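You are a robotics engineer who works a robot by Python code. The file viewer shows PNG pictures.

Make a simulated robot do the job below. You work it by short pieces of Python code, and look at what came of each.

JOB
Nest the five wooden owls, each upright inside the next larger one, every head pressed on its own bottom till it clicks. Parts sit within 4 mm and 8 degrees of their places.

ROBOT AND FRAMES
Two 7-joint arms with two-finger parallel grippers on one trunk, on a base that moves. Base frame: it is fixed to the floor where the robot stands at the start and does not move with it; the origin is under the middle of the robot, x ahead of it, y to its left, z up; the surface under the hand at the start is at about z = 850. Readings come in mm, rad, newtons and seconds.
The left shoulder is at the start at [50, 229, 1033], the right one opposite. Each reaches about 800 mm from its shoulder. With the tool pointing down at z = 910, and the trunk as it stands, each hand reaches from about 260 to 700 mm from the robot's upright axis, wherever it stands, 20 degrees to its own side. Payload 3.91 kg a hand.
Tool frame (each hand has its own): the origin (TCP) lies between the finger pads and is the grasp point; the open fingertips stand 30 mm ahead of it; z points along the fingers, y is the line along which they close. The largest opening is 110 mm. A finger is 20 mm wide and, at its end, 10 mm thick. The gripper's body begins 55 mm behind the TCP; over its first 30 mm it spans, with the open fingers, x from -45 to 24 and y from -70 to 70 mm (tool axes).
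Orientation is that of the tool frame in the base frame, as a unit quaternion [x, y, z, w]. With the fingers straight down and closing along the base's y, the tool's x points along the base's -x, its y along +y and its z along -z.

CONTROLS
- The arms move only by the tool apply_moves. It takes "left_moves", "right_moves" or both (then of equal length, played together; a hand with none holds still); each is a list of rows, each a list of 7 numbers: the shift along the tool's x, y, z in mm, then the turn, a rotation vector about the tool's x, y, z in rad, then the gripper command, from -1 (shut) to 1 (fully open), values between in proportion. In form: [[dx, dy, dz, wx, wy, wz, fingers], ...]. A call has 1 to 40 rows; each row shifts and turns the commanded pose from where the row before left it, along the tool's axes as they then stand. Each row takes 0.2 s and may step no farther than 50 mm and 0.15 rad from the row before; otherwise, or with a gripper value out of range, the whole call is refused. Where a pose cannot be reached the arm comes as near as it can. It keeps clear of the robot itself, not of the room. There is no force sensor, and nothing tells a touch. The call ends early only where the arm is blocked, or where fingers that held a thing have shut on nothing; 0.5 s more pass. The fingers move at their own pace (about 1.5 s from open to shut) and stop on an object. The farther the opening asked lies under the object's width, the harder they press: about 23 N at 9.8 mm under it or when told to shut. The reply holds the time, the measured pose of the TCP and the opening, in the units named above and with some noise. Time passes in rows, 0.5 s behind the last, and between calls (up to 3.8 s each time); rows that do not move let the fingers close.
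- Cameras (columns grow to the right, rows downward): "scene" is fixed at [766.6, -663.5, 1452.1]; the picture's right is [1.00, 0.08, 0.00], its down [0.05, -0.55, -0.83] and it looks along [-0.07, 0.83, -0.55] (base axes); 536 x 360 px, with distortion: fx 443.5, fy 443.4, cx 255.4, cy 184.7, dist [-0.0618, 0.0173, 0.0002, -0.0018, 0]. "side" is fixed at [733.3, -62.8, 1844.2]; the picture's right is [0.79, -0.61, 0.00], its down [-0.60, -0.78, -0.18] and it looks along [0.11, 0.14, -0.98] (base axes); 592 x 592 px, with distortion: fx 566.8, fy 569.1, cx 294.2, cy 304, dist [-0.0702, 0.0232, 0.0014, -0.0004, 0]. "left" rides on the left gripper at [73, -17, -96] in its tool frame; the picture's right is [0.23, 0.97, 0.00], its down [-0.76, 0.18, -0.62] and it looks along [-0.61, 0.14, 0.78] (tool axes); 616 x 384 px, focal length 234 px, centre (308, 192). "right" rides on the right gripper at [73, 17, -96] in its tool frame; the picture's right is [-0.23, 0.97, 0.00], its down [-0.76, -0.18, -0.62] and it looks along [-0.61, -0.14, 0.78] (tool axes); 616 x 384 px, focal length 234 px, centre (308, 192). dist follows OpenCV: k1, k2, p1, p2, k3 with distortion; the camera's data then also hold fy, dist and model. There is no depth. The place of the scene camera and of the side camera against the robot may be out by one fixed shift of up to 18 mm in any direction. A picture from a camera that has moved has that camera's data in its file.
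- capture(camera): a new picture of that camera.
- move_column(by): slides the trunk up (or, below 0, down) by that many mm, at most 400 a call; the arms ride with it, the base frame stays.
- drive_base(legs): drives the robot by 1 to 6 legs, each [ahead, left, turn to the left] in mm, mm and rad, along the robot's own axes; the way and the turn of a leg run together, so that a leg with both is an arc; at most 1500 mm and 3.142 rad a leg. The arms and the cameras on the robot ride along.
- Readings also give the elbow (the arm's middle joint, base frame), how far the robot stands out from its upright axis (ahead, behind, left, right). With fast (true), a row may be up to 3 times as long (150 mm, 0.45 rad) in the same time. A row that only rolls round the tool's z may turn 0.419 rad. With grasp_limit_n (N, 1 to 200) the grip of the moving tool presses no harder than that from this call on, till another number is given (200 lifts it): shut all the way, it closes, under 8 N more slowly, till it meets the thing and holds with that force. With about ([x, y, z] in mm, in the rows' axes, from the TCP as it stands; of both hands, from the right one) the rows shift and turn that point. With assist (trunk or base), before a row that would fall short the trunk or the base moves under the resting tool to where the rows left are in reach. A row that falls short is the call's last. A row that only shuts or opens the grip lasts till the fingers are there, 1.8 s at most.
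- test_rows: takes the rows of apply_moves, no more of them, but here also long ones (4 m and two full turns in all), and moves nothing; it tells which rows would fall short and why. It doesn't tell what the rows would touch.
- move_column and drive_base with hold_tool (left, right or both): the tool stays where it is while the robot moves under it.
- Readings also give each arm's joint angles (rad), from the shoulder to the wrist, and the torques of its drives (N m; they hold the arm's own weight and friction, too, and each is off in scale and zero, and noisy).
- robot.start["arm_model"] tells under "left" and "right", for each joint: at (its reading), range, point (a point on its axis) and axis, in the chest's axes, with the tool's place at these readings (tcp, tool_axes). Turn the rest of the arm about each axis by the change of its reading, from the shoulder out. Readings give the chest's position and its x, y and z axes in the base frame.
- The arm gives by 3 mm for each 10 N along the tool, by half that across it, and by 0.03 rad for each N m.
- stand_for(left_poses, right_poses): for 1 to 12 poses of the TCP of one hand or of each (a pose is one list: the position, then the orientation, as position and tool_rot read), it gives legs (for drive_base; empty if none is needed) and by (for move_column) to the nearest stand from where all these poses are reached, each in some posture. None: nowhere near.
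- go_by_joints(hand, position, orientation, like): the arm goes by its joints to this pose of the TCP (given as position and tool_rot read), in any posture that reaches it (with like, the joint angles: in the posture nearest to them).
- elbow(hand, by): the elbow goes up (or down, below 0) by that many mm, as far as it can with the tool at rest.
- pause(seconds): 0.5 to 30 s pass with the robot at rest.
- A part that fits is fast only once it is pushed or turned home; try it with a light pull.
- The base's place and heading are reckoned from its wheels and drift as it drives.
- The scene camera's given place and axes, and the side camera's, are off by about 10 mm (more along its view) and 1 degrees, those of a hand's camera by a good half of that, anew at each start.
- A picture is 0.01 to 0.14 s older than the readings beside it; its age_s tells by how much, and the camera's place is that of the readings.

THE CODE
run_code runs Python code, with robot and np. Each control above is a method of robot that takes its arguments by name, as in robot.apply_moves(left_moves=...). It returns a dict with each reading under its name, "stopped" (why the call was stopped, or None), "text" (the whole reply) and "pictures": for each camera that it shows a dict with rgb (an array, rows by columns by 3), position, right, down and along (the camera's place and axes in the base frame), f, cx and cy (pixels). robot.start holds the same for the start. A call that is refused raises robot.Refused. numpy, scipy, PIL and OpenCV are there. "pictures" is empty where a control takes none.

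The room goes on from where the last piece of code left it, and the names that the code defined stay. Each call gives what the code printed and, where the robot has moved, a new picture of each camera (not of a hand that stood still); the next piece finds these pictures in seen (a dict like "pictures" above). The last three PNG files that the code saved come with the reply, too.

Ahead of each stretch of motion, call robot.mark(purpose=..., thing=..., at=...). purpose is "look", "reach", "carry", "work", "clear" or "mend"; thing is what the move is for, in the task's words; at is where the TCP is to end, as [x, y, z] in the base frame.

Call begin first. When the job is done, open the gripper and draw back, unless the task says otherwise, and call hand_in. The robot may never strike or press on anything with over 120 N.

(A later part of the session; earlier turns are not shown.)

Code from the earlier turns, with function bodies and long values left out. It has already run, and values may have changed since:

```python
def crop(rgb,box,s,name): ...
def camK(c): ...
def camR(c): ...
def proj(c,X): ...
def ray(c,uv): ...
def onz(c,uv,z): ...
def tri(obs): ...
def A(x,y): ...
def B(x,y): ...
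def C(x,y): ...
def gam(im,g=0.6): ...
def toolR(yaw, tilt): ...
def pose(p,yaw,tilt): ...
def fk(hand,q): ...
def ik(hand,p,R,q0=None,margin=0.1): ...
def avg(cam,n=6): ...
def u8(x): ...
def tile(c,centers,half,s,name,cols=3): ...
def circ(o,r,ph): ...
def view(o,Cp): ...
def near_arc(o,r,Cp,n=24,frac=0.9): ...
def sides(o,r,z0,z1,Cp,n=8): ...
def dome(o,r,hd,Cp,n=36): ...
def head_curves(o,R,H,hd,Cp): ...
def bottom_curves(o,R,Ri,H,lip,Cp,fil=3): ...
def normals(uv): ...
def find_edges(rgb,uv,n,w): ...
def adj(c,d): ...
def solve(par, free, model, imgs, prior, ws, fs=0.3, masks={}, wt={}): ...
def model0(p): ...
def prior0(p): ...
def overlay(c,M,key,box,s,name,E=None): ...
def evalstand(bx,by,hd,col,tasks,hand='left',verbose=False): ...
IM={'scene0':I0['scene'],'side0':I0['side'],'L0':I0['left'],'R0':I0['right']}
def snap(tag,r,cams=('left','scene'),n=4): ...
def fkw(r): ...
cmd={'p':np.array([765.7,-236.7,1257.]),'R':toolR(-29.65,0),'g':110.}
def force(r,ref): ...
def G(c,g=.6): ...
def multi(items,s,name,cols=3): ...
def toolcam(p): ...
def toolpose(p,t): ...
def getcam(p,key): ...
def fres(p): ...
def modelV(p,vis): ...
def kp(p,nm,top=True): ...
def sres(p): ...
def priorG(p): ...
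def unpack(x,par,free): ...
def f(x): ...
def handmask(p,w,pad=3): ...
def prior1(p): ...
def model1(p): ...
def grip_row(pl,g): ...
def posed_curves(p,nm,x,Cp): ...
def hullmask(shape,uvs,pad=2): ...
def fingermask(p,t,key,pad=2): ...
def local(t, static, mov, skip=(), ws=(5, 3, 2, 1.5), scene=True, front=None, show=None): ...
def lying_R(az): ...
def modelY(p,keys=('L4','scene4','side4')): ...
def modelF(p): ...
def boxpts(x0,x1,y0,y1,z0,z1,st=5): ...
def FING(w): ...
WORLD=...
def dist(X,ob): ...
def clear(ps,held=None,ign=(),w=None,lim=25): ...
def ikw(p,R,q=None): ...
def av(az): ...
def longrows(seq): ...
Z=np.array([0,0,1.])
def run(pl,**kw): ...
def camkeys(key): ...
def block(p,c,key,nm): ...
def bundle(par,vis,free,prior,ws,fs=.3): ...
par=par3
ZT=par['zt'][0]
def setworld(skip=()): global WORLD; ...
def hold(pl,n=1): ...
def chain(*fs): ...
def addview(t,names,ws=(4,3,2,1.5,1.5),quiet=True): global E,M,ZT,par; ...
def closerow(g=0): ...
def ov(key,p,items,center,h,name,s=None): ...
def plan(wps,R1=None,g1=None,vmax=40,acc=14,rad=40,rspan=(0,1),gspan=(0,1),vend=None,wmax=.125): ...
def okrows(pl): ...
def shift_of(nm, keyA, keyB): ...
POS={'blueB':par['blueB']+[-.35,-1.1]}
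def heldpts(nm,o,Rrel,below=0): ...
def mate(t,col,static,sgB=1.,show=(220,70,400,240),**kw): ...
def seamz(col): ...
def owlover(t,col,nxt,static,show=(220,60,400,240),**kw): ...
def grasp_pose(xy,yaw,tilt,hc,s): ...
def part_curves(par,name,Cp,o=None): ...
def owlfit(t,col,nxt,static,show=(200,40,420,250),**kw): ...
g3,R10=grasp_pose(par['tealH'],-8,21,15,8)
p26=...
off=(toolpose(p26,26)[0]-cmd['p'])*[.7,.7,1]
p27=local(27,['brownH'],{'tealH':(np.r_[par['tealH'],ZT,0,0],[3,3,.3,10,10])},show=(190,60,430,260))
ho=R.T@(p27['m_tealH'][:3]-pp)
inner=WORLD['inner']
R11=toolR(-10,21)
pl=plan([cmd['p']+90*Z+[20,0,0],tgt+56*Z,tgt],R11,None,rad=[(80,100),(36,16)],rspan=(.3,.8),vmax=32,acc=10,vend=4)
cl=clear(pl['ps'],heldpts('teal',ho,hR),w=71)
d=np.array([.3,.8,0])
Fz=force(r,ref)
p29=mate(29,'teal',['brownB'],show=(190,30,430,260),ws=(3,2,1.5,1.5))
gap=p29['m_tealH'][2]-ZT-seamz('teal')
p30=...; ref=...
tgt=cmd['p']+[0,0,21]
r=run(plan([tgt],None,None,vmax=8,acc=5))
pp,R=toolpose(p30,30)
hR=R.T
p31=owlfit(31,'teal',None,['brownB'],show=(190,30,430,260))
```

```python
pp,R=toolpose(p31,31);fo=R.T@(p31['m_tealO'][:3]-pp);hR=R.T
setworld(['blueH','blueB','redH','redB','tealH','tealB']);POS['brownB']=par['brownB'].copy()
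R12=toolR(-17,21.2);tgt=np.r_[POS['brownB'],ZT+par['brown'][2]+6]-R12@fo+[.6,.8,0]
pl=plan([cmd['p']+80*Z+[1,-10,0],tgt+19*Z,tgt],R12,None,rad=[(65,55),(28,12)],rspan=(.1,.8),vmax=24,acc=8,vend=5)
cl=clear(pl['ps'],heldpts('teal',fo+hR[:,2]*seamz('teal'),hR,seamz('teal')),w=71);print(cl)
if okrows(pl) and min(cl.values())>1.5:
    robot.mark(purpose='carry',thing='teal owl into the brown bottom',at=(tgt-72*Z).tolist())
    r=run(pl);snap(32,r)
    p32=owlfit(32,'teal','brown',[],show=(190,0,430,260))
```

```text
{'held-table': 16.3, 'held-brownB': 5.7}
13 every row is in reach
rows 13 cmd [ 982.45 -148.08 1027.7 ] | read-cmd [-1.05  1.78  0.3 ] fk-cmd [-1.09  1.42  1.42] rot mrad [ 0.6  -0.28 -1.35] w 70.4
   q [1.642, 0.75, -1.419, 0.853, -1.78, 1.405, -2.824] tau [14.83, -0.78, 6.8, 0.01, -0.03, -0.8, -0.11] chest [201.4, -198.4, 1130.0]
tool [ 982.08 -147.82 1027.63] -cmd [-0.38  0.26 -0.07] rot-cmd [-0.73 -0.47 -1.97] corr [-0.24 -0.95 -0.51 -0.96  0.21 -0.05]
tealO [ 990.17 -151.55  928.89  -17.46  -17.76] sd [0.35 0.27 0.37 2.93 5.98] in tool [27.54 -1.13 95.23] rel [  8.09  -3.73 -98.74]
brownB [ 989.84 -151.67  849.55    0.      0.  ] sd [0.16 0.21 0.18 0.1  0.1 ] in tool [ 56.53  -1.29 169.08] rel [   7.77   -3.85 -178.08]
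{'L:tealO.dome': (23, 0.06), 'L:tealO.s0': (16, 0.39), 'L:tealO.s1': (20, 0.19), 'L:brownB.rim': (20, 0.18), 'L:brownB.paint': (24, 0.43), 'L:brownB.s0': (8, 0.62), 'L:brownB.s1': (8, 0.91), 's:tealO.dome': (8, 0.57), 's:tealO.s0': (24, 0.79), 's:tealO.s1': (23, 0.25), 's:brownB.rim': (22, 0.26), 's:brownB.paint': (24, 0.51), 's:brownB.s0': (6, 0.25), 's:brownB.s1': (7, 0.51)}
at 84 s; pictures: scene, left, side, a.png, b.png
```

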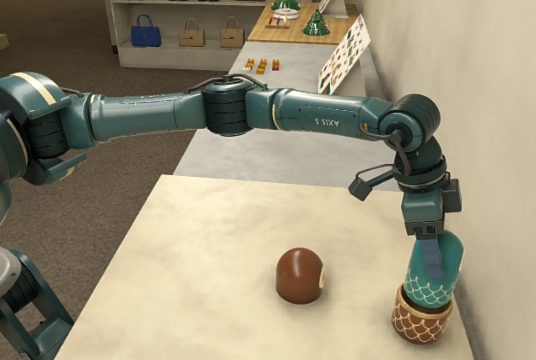

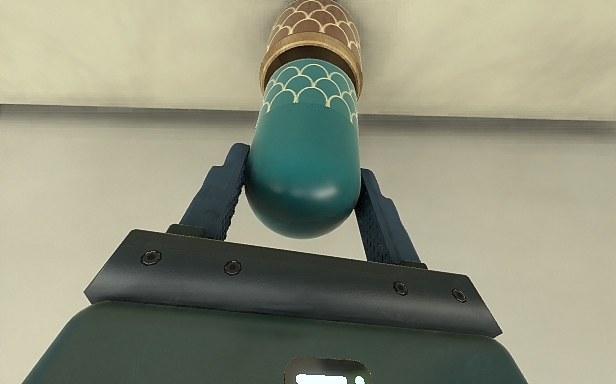

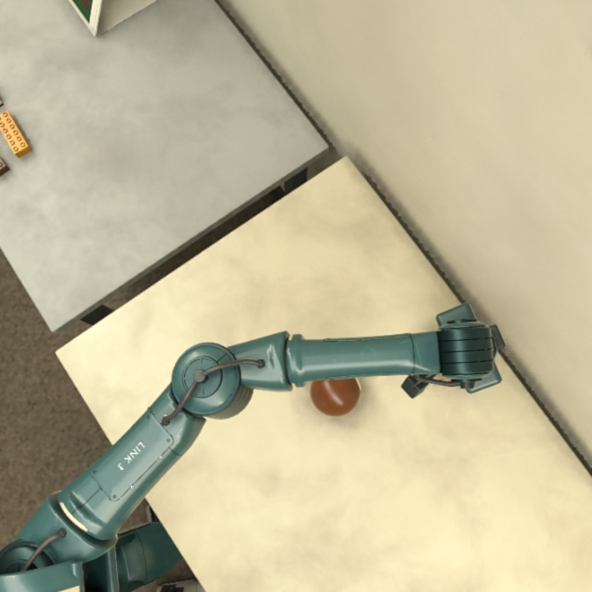

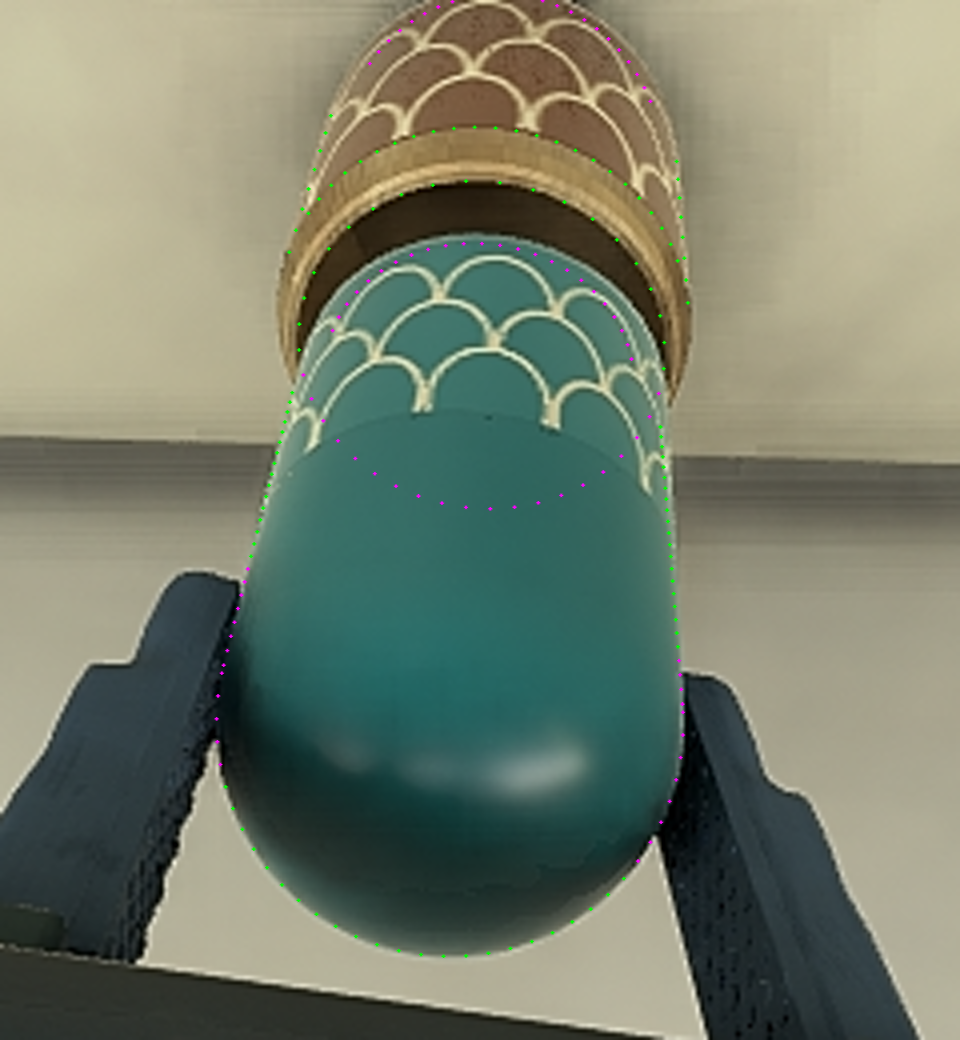

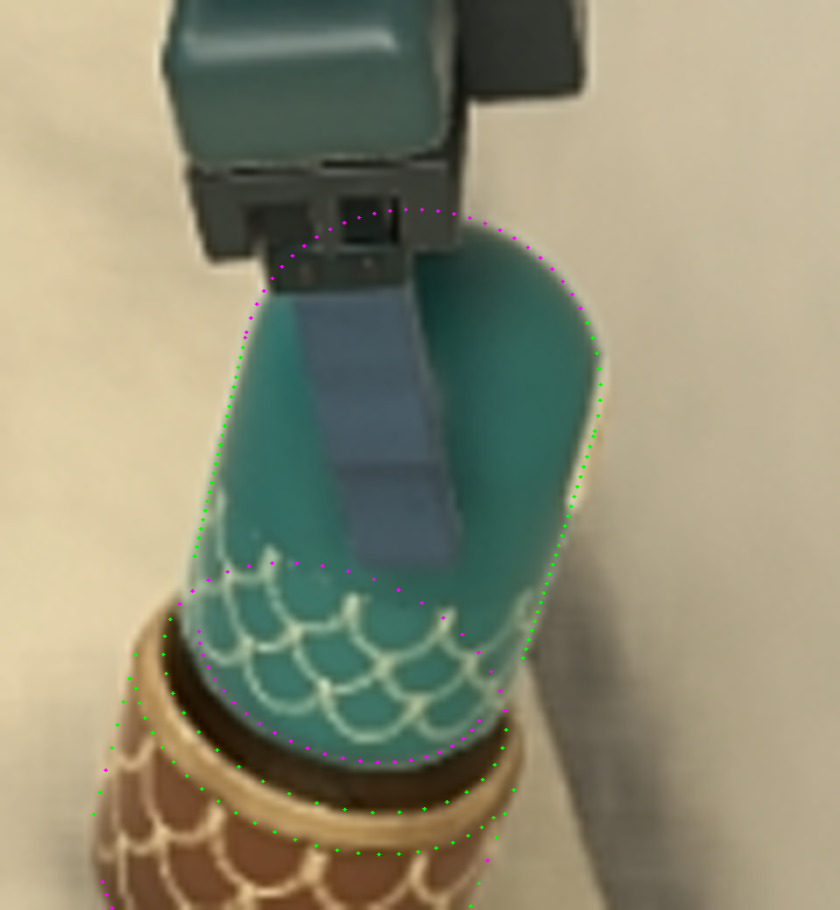

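```python
ref=r
tgt=cmd['p']+[1.0,-.4,-73.8]
robot.mark(purpose='carry',thing='teal owl into the brown bottom',at=tgt.tolist())
r=run(plan([tgt],None,None,vmax=12,acc=5,vend=4));Fz=force(r,ref);print('F',Fz)
if Fz[2]<8 and not r['stopped']:
    robot.mark(purpose='clear',thing='teal owl',at=tgt.tolist())
    r=run(closerow(78))
snap(33,r)
p33=local(33,[],{'tealO':(np.r_[POS['brownB'],ZT+6,0,0],[2,2,3,3,3]),'brownB':(np.r_[POS['brownB'],ZT,0,0],[1,1,.2,.1,.1])},show=(190,20,430,260),skip=[('tealO','s0'),('tealO','s1')],ws=(3,2,1.5,1.5),front=[])
```

```text
rows 9 cmd [ 983.45 -148.48  953.9 ] | read-cmd [-0.15  3.08 -0.3 ] fk-cmd [-1.29  1.98  2.02] rot mrad [ 2.55 -0.57 -0.99] w 69.9
   q [1.51, 0.77, -1.433, 0.887, -1.791, 1.271, -2.794] tau [15.31, -0.56, 6.86, 0.13, -0.05, -0.69, -0.01] chest [201.2, -198.4, 1130.1]
F [ 1.12 -0.53 -1.09]
rows 1 cmd [ 983.45 -148.48  953.9 ] | read-cmd [ 0.05  2.68 -0.  ] fk-cmd [-0.53  2.32  2.68] rot mrad [ 2.55 -0.57 -0.99] w 78.4
   q [1.511, 0.77, -1.433, 0.885, -1.791, 1.269, -2.794] tau [13.18, 0.53, 6.03, 0.29, -0.04, -0.52, -0.03] chest [201.1, -198.5, 1130.1]
tool [ 982.71 -147.26  955.24] -cmd [-0.74  1.22  1.34] rot-cmd [ 2.13 -1.52 -0.78] corr [-0.96 -0.81  0.29 -0.47 -0.17 -0.05]
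tealO [ 988.77 -148.91  855.91   -0.49   -0.14] sd [0.44 0.39 0.29 2.98 2.98] in tool [30.15 -0.05 94.85] rel [  6.06  -1.65 -99.33]
brownB [ 989.82 -150.91  849.51    0.      0.  ] sd [0.2  0.3  0.18 0.1  0.1 ] in tool [ 30.98  -1.67 101.39] rel [   7.11   -3.65 -105.73]
{'L:tealO.dome': (28, 0.08), 'L:brownB.rim': (22, 0.21), 'L:brownB.paint': (23, 0.2), 'L:brownB.s0': (8, 0.66), 'L:brownB.s1': (8, 0.49), 's:tealO.dome': (5, 0.27), 's:brownB.rim': (18, 0.62), 's:brownB.paint': (21, 0.66), 's:brownB.s0': (7, 0.43), 's:brownB.s1': (7, 0.62)}
at 86 s; pictures: scene, left, side, a.png, b.png
```

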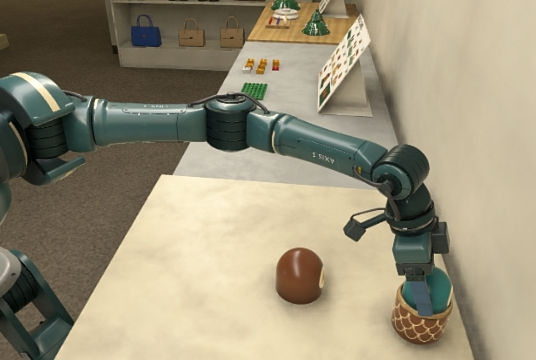

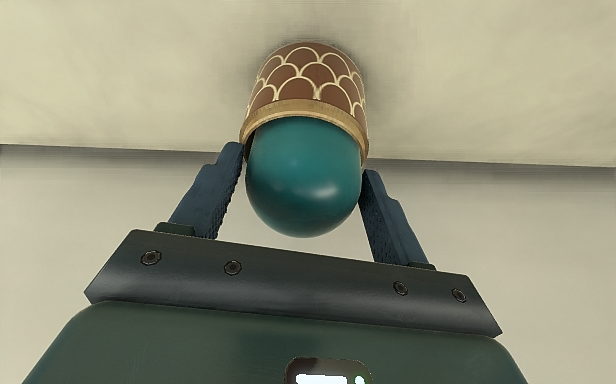

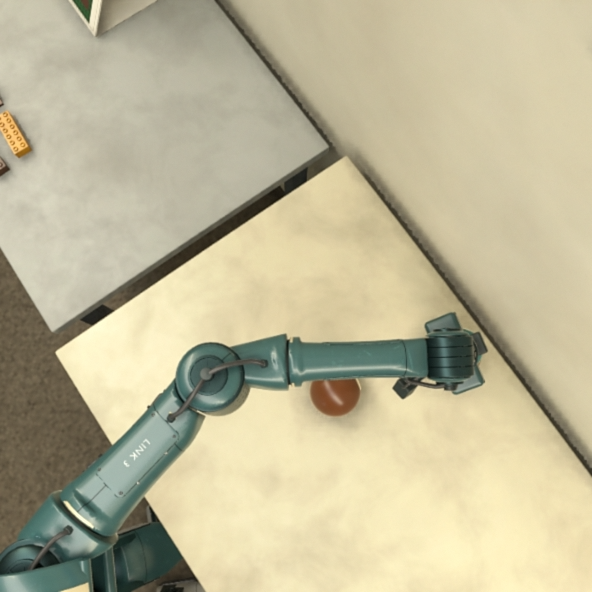

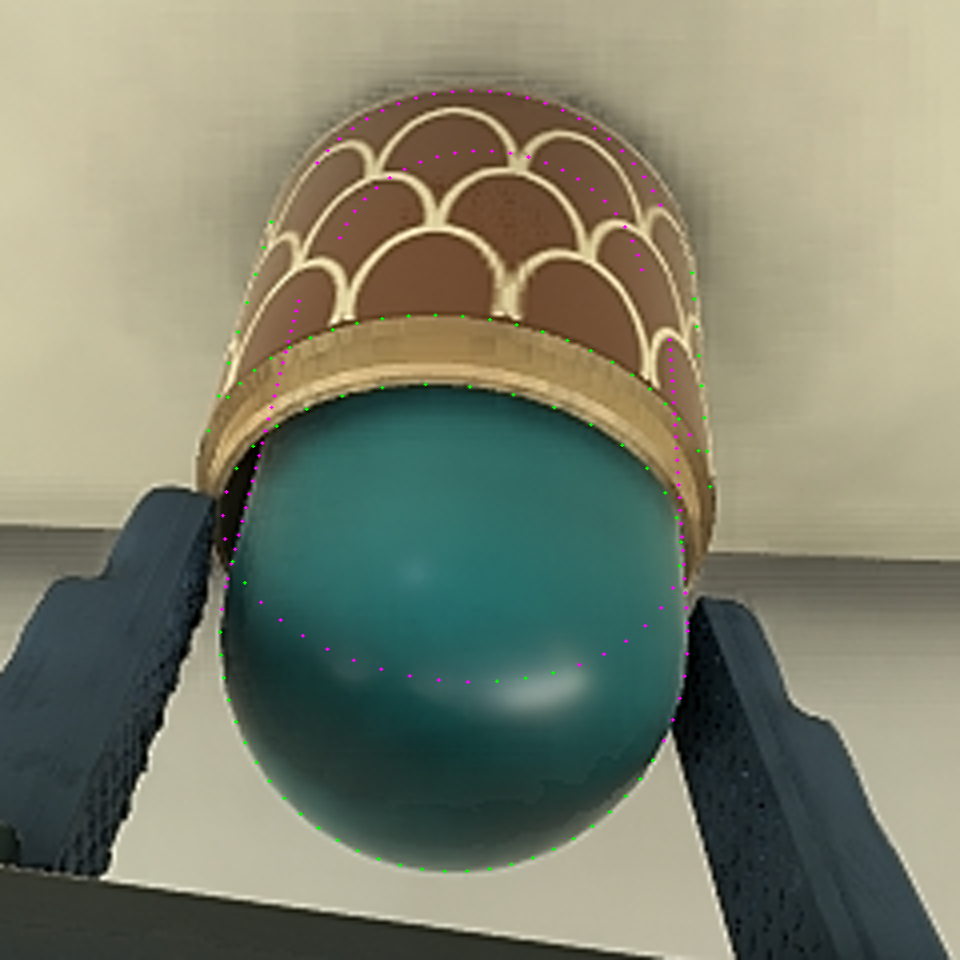

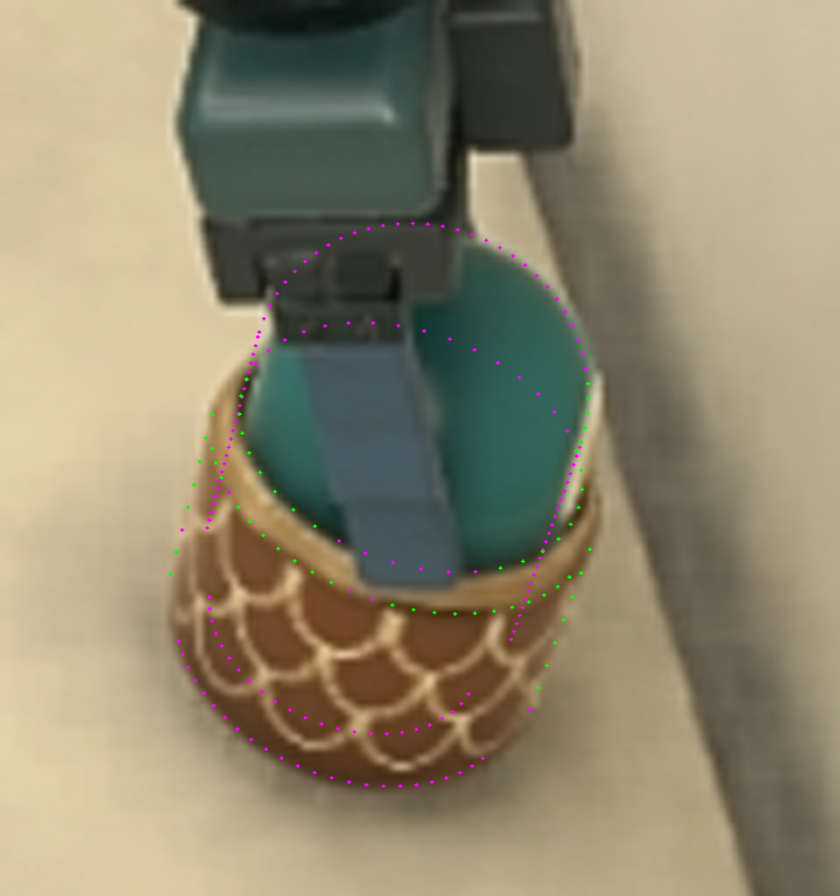

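```python
WORLD['inner']=(p33['m_tealO'][:2],35.5,124.8,True)
g4,R13=grasp_pose(par['brownH'],-12,22,18,8)
hov=g4+44*Z
pl=plan([cmd['p']+62*Z-18*av(-17),hov+66*Z,hov],R13,106,rad=[(28,45),(70,55)],rspan=(.2,.9),gspan=(0,.3),vmax=30,acc=10,vend=8)
cl=clear(pl['ps']+[(g4,R13,98)]);print(cl,ikw(g4,R13))
if okrows(pl) and min(cl.values())>1.5:
    robot.mark(purpose='reach',thing='brown head',at=g4.tolist())
    r=run(pl);snap(34,r,('left','scene','side'))
    p34=local(34,[],{'brownH':(np.r_[par['brownH'],ZT,0,0],[.3,.3,.3,.1,.1])})
    print(shift_of('brownB','side0','side34'),shift_of('brownB','scene0','scene34'))
    multi([(IM['side34'],(455,353),36),(IM['scene34'],(425,305),46)],500,'c.png',2)
```

```text
{'fing-table': 18.0, 'fing-brownB': 3.7, 'fing-brownH': 6.4, 'fing-inner': 3.1} (array([ 1.27,  1.39, -1.43,  1.99, -2.01,  1.23, -2.15]), np.float64(0.0), 365, array([ 571.,  201., 1113.]))
14 every row is in reach
rows 14 cmd [786.13 -74.76 943.19] | read-cmd [-1.63 -0.04  1.31] fk-cmd [-1.94  0.11  4.22] rot mrad [-3.16 -0.23 -5.49] w 105.7
   q [1.468, 1.407, -1.489, 2.018, -1.902, 1.328, -2.187] tau [7.51, 0.86, 8.1, -0.05, -0.38, -0.43, -0.03] chest [201.0, -198.4, 1130.0]
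tool [784.88 -74.55 944.7 ] -cmd [-1.25  0.21  1.51] rot-cmd [-3.72 -1.35 -4.68] corr [ 0.54 -0.32 -0.95 -0.27 -0.85 -0.01]
brownH [793.94 -76.55 849.63   0.     0.  ] sd [0.16 0.21 0.22 0.1  0.1 ] in tool [27.2   0.29 91.57] rel [  9.06  -2.   -95.07]
{'L:brownH.dome': (36, 0.22), 'L:brownH.foot': (24, 0.21), 'L:brownH.s0': (8, 0.66), 'L:brownH.s1': (8, 0.74), 's:brownH.dome': (19, 0.19), 's:brownH.foot': (24, 0.06), 's:brownH.s0': (8, 0.77), 's:brownH.s1': (7, 0.31)}
[-0.72 -0.23] [0.   0.03]
at 89 s; pictures: scene, left, side, a.png, b.png, c.png
```

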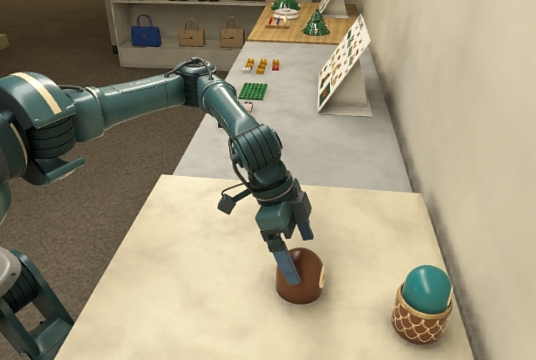

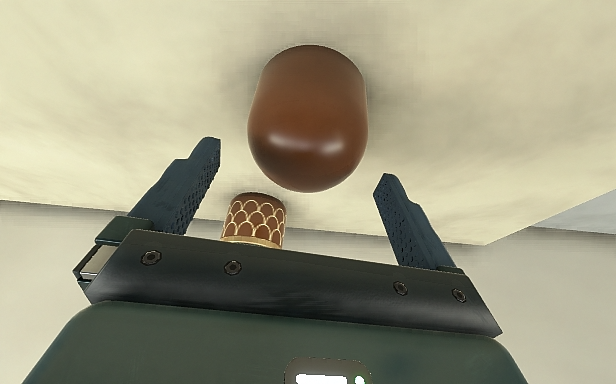

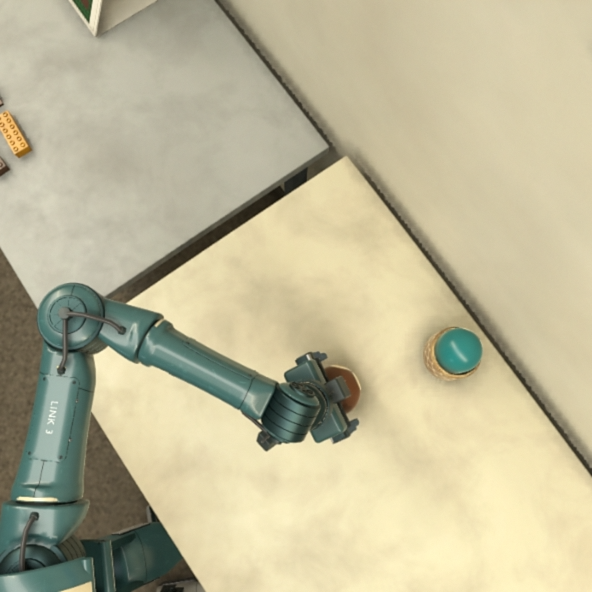

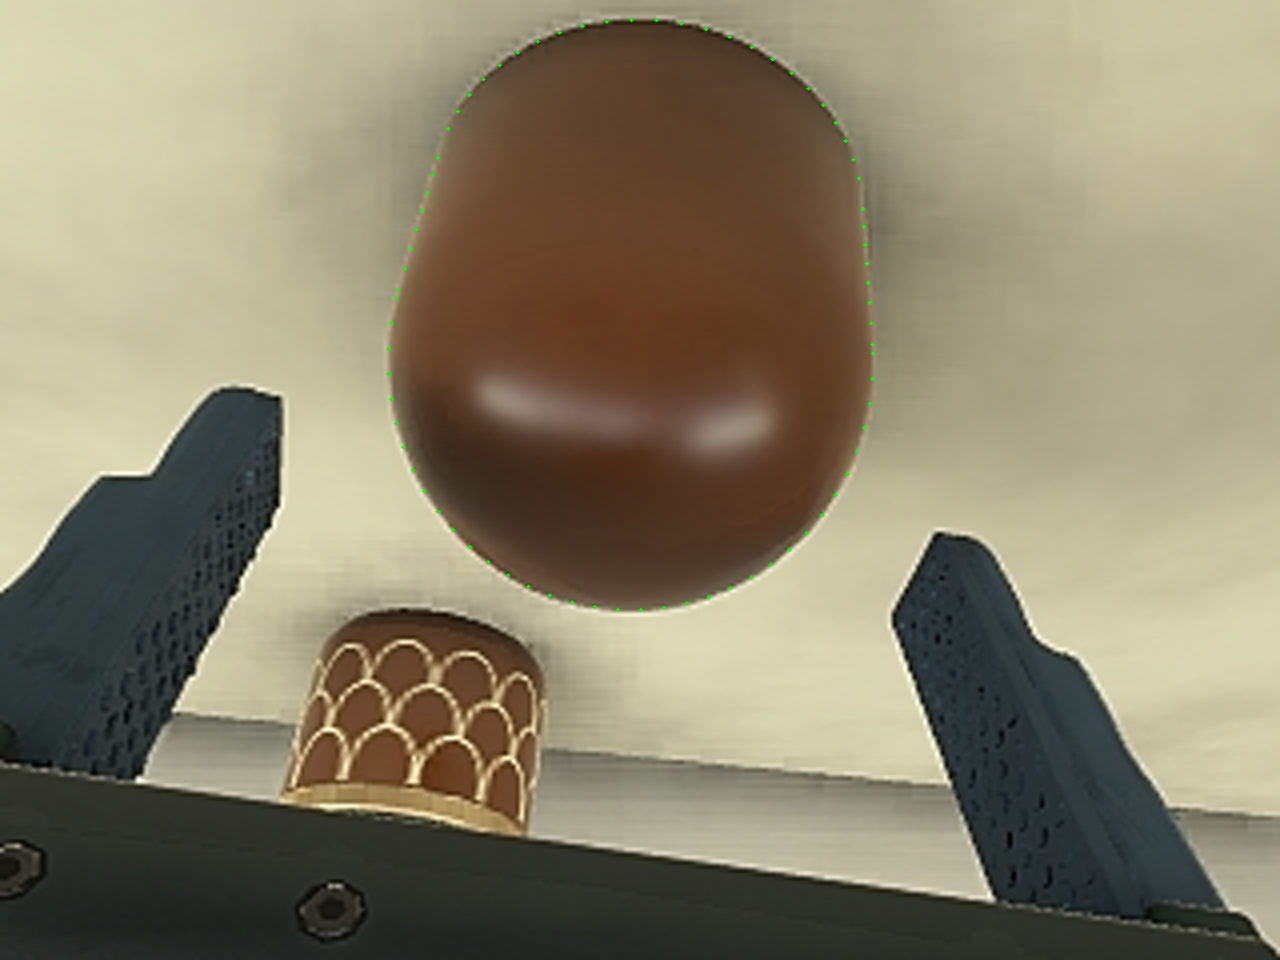

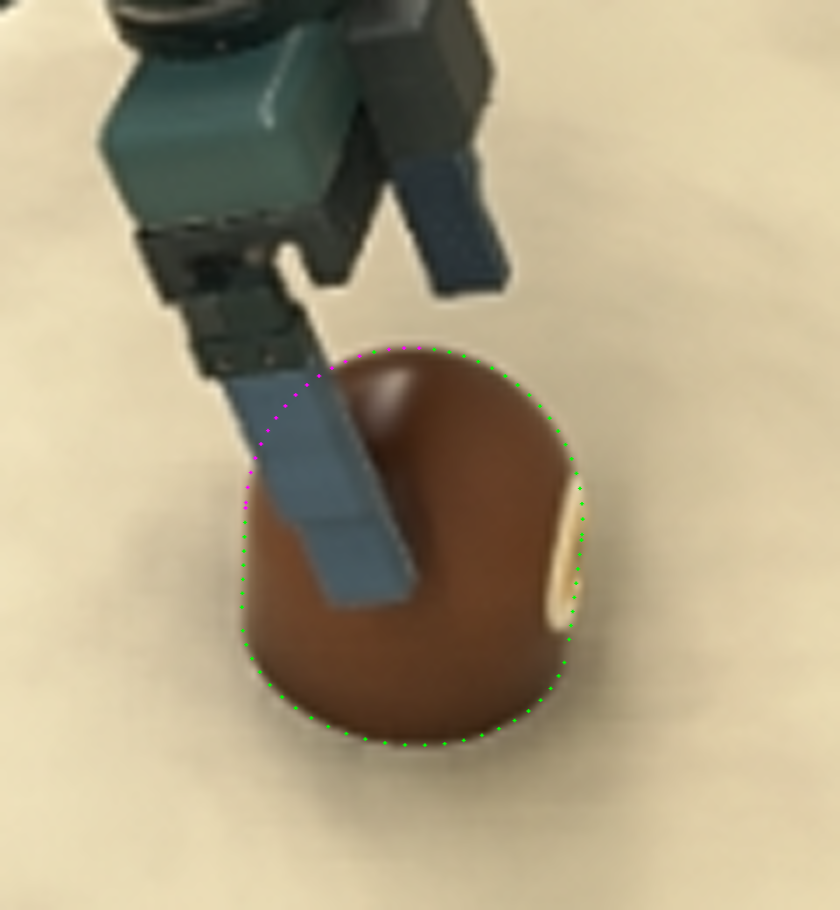

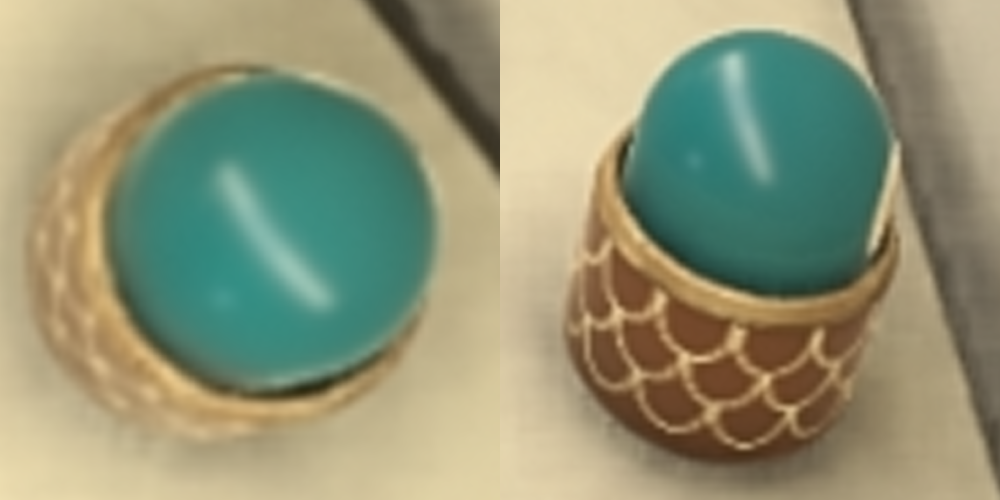

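```python
off=(toolpose(p34,34)[0]-cmd['p'])*[.7,.7,1]
r=run(grip_row(hold(plan([g4-off],None,96,vmax=18,acc=9,vend=7)),0));snap(35,r)
p35=local(35,[],{'brownH':(np.r_[par['brownH'],ZT,0,0],[2,2,.3,5,5])},show=(190,60,430,270))
pp,R=toolpose(p35,35);ho=R.T@(p35['m_brownH'][:3]-pp);hR=R.T
inner=WORLD['inner'];setworld(['blueH','blueB','redH','redB','tealH','tealB','brownH']);WORLD['inner']=inner
R14=toolR(-17,22);tgt=np.r_[POS['brownB'],ZT+par['brown'][2]+4]-R14@ho+[.3,-.3,0]
pl=plan([cmd['p']+135*Z+[15,-6,0],tgt+64*Z,tgt],R14,None,rad=[(110,90),(36,18)],rspan=(.3,.8),vmax=32,acc=10,vend=4)
cl=clear(pl['ps'],heldpts('brown',ho,hR),w=85);print(cl)
if abs(r['left_width']-84.5)<2 and np.abs(p35['m_brownH'][3:]).max()<25 and okrows(pl) and min(cl.values())>1.5:
    robot.mark(purpose='carry',thing='brown head onto the brown bottom',at=(tgt-11.4*Z).tolist())
    r=run(pl);snap(36,r);p36=mate(36,'brown',[],sgB=.3,show=(180,20,440,270),ws=(3,2,1.5,1.5))
    pp,R=toolpose(p36,36);print('by grip',pp+R@ho)
```

```text
rows 7 cmd [787.   -74.91 897.68] | read-cmd [-0.5   1.81 -0.28] fk-cmd [-2.15  1.94  3.24] rot mrad [-3.16 -0.23 -5.49] w 85.2
   q [1.372, 1.398, -1.538, 2.0, -1.991, 1.21, -2.149] tau [7.42, 1.3, 7.47, 0.23, -0.37, -0.43, -0.07] chest [201.0, -198.5, 1130.0]
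tool [785.56 -73.59 898.08] -cmd [-1.44  1.32  0.4 ] rot-cmd [-2.86  0.7  -4.3 ] corr [ 0.02 -0.63 -0.61 -0.08 -0.11 -0.03]
brownH [794.08 -75.65 849.62   0.14   0.76] sd [0.23 0.33 0.25 3.92 4.42] in tool [10.03 -0.07 48.22] rel [  8.51  -2.06 -48.46]
{'L:brownH.dome': (14, 0.26), 'L:brownH.foot': (24, 0.16), 'L:brownH.s0': (3, 0.93), 'L:brownH.s1': (5, 0.62), 's:brownH.dome': (14, 0.19), 's:brownH.foot': (23, 0.12), 's:brownH.s0': (8, 0.78)}
{'fing-table': 21.2, 'fing-brownB': 20.9, 'fing-inner': 5.0, 'held-table': 4.2, 'held-brownB': 3.9, 'held-inner': 3.9}
17 every row is in reach
rows 17 cmd [ 981.52 -149.26  975.29] | read-cmd [-2.32 -0.54  0.61] fk-cmd [-1.84 -0.57  3.97] rot mrad [-0.01 -2.49  0.38] w 85.2
   q [1.56, 0.785, -1.457, 0.927, -1.78, 1.29, -2.766] tau [13.62, -0.38, 6.3, 0.8, 0.22, -0.61, 0.03] chest [202.1, -197.0, 1129.3]
tool [ 980.2  -150.24  975.71] -cmd [-1.32 -0.98  0.42] rot-cmd [ 0.1  -3.49  0.8 ] corr [ 0.07 -0.6  -1.27 -0.07 -0.6  -0.05]
brownH [ 988.64 -152.72  927.16    2.69   -8.41] sd [0.26 0.25 0.3  4.85 8.33] in tool [10.19  0.04 48.28] rel [  8.44  -2.48 -48.55]
brownB [ 989.43 -151.22  849.77   -0.     -0.  ] sd [0.18 0.22 0.18 0.1  0.1 ] in tool [ 39.13   1.62 120.06] rel [   9.23   -0.98 -125.94]
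{'L:brownH.dome': (14, 0.13), 'L:brownH.foot': (23, 0.39), 'L:brownH.s0': (3, 0.1), 'L:brownH.s1': (5, 0.53), 'L:brownB.paint': (21, 0.25), 'L:brownB.s0': (7, 0.55), 'L:brownB.s1': (8, 0.72), 's:brownH.dome': (11, 0.4), 's:brownH.foot': (23, 0.28), 's:brownH.s0': (8, 0.88), 's:brownH.s1': (4, 0.31), 's:brownB.paint': (19, 0.74), 's:brownB.s0': (6, 1.18), 's:brownB.s1': (5, 0.86)}
by grip [ 988.73 -152.86  927.27]
at 95 s; pictures: scene, left, side, a.png, b.png
```

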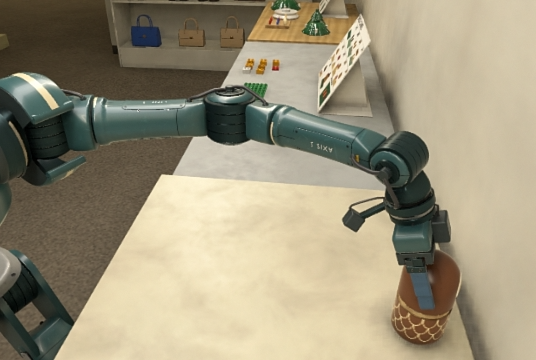

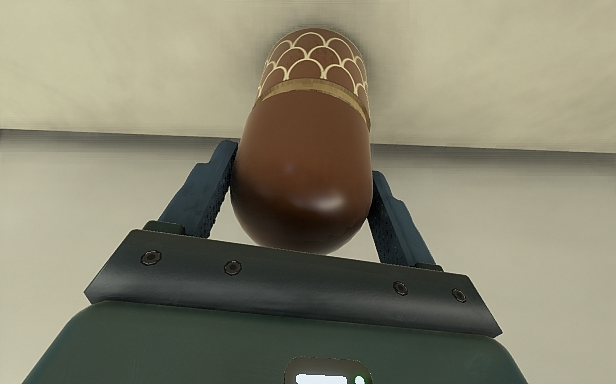

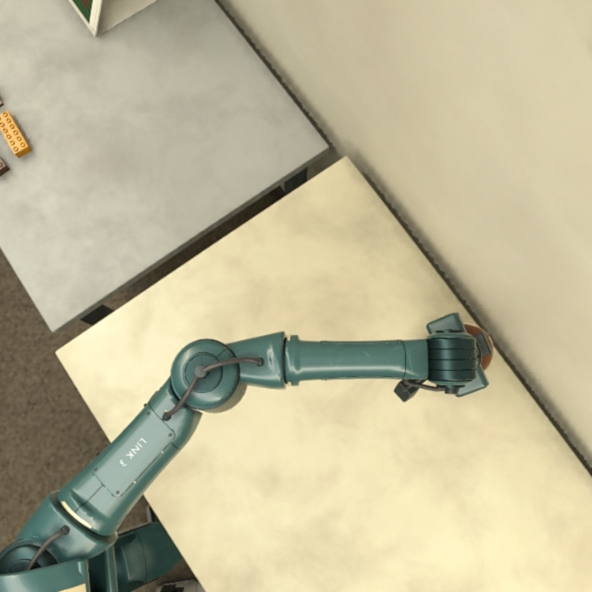

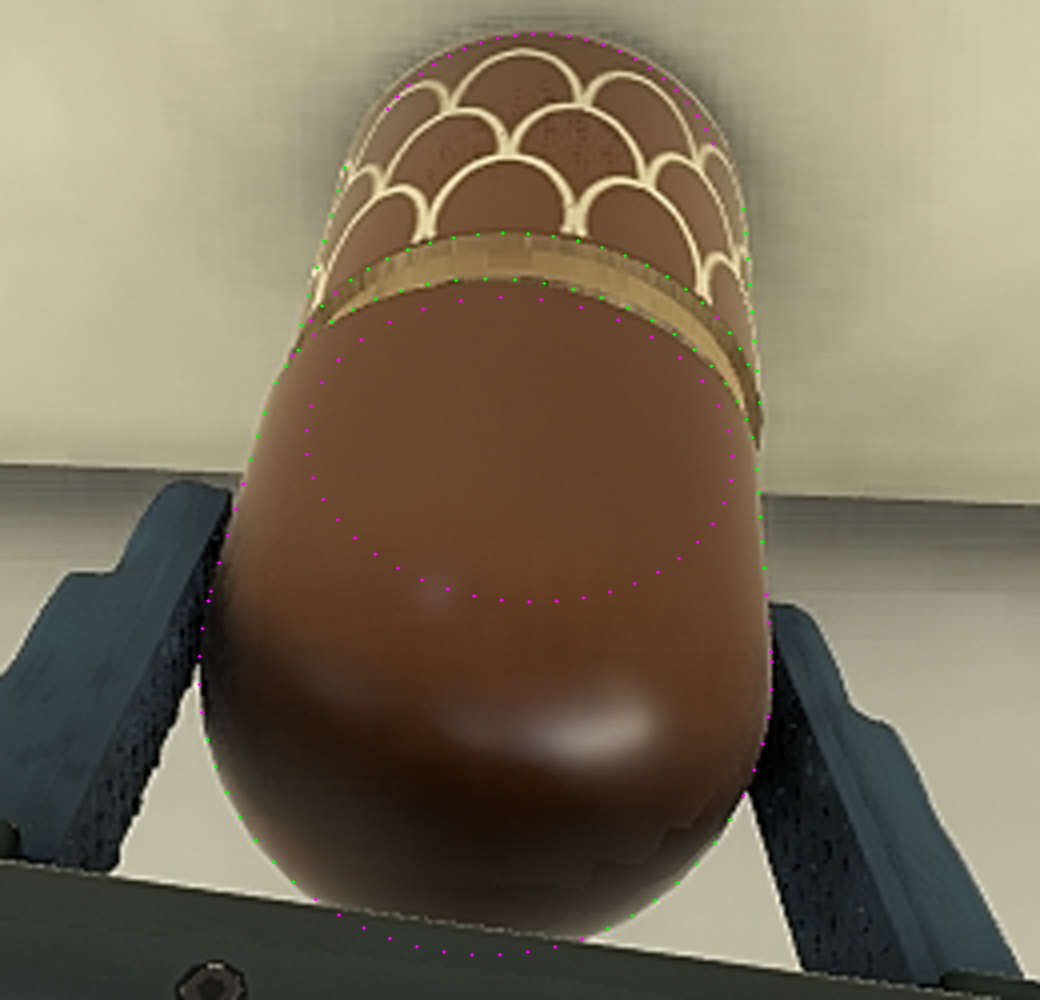

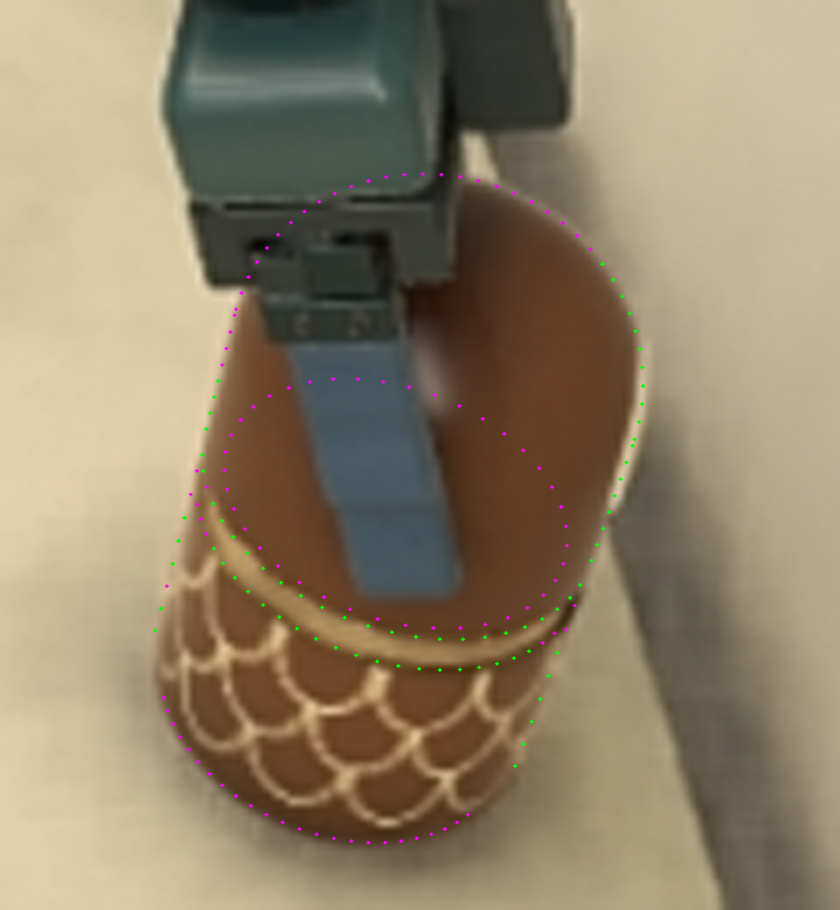

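```python
ref=r
d=np.array([.6,1.1,0]);tgt=cmd['p']+d-8.2*Z
robot.mark(purpose='work',thing='press the brown head on its bottom',at=(tgt-3.4*Z).tolist())
r=run(plan([cmd['p']+d-2*Z,tgt],None,None,rad=1,vmax=3,acc=3));snap(37,r);Fz=force(r,ref);print('F',Fz)
p37=mate(37,'brown',[],sgB=.4,show=(180,20,440,270),ws=(3,2,1.5,1.5))
gap=p37['m_brownH'][2]-ZT-seamz('brown');print('gap',gap)
if Fz[2]<4 and gap<5.6:
    ref=r
    r=run(hold(plan([cmd['p']-(gap+9)*Z],None,None,vmax=3,acc=3)));snap(38,r);print('F',force(r,ref))
    p38=mate(38,'brown',[],show=(180,20,440,270),ws=(3,2,1.5,1.5))
    multi([(G(IM['L37'],.8),(308,110),85),(G(IM['L38'],.8),(308,110),85),(G(IM['scene37'],.8),(427,300),50),(G(IM['scene38'],.8),(427,300),50)],500,'c.png',2)
```

```text
rows 4 cmd [ 982.12 -148.16  967.09] | read-cmd [-1.42  0.36  0.21] fk-cmd [-1.53  0.06  3.99] rot mrad [-3.22 -0.03 -2.38] w 85.2
   q [1.545, 0.787, -1.457, 0.922, -1.777, 1.274, -2.773] tau [13.69, 0.21, 6.18, 0.59, -0.17, -0.65, -0.02] chest [202.1, -197.1, 1129.3]
F [-0.74 -0.76 -0.03]
tool [ 980.58 -148.23  968.56] -cmd [-1.54 -0.07  1.48] rot-cmd [-1.95  0.48 -0.42] corr [-0.27 -0.48  0.04  0.23  0.2  -0.03]
brownH [ 989.03 -151.03  920.02   -5.05   -9.35] sd [0.29 0.29 0.31 4.66 9.07] in tool [ 9.94 -0.11 48.34] rel [  8.45  -2.8  -48.54]
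brownB [ 989.69 -151.63  849.5    -0.     -0.  ] sd [0.21 0.27 0.19 0.1  0.1 ] in tool [ 35.62  -0.35 114.02] rel [   9.11   -3.4  -119.06]
{'L:brownH.dome': (14, 0.11), 'L:brownH.foot': (19, 0.29), 'L:brownH.s0': (3, 0.06), 'L:brownH.s1': (5, 0.56), 'L:brownB.paint': (9, 0.55), 'L:brownB.s0': (7, 0.38), 'L:brownB.s1': (6, 0.41), 's:brownH.dome': (11, 0.55), 's:brownH.foot': (21, 0.38), 's:brownH.s0': (8, 0.45), 's:brownH.s1': (4, 0.66), 's:brownB.s0': (4, 0.44), 's:brownB.s1': (4, 0.63)}
gap 4.617281843860255
rows 7 cmd [ 982.12 -148.16  953.47] | read-cmd [-1.92 -0.84 10.33] fk-cmd [ 0.31  0.57 11.61] rot mrad [-7.05 -9.77 -0.82] w 85.2
   q [1.532, 0.789, -1.456, 0.922, -1.782, 1.253, -2.77] tau [6.69, -0.66, 2.04, -0.26, 0.38, -0.16, -0.07] chest [200.2, -198.4, 1129.7]
F [-2.95  1.39 13.16]
tool [ 981.25 -148.45  963.37] -cmd [-0.87 -0.28  9.9 ] rot-cmd [ -7.07 -10.79  -0.21] corr [-0.23 -0.34 -0.42  0.06  0.04 -0.02]
brownH [ 989.05 -151.13  915.03   -5.08  -10.82] sd [0.32 0.4  0.43 5.48 8.98] in tool [11.06 -0.11 47.77] rel [  7.8   -2.69 -48.34]
brownB [ 990.73 -151.38  849.63   -0.      0.  ] sd [0.31 0.4  0.2  0.1  0.1 ] in tool [ 34.76   0.37 108.75] rel [   9.48   -2.94 -113.74]
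{'L:brownH.dome': (13, 0.18), 'L:brownH.foot': (19, 0.23), 'L:brownH.s0': (3, 0.41), 'L:brownH.s1': (5, 0.37), 'L:brownB.s0': (6, 0.4), 'L:brownB.s1': (6, 0.33), 's:brownH.dome': (11, 0.32), 's:brownH.foot': (17, 0.55), 's:brownH.s0': (8, 0.44), 's:brownH.s1': (4, 0.72), 's:brownB.s0': (3, 0.6), 's:brownB.s1': (4, 0.54)}
at 98 s; pictures: scene, left, side, a.png, b.png, c.png
```

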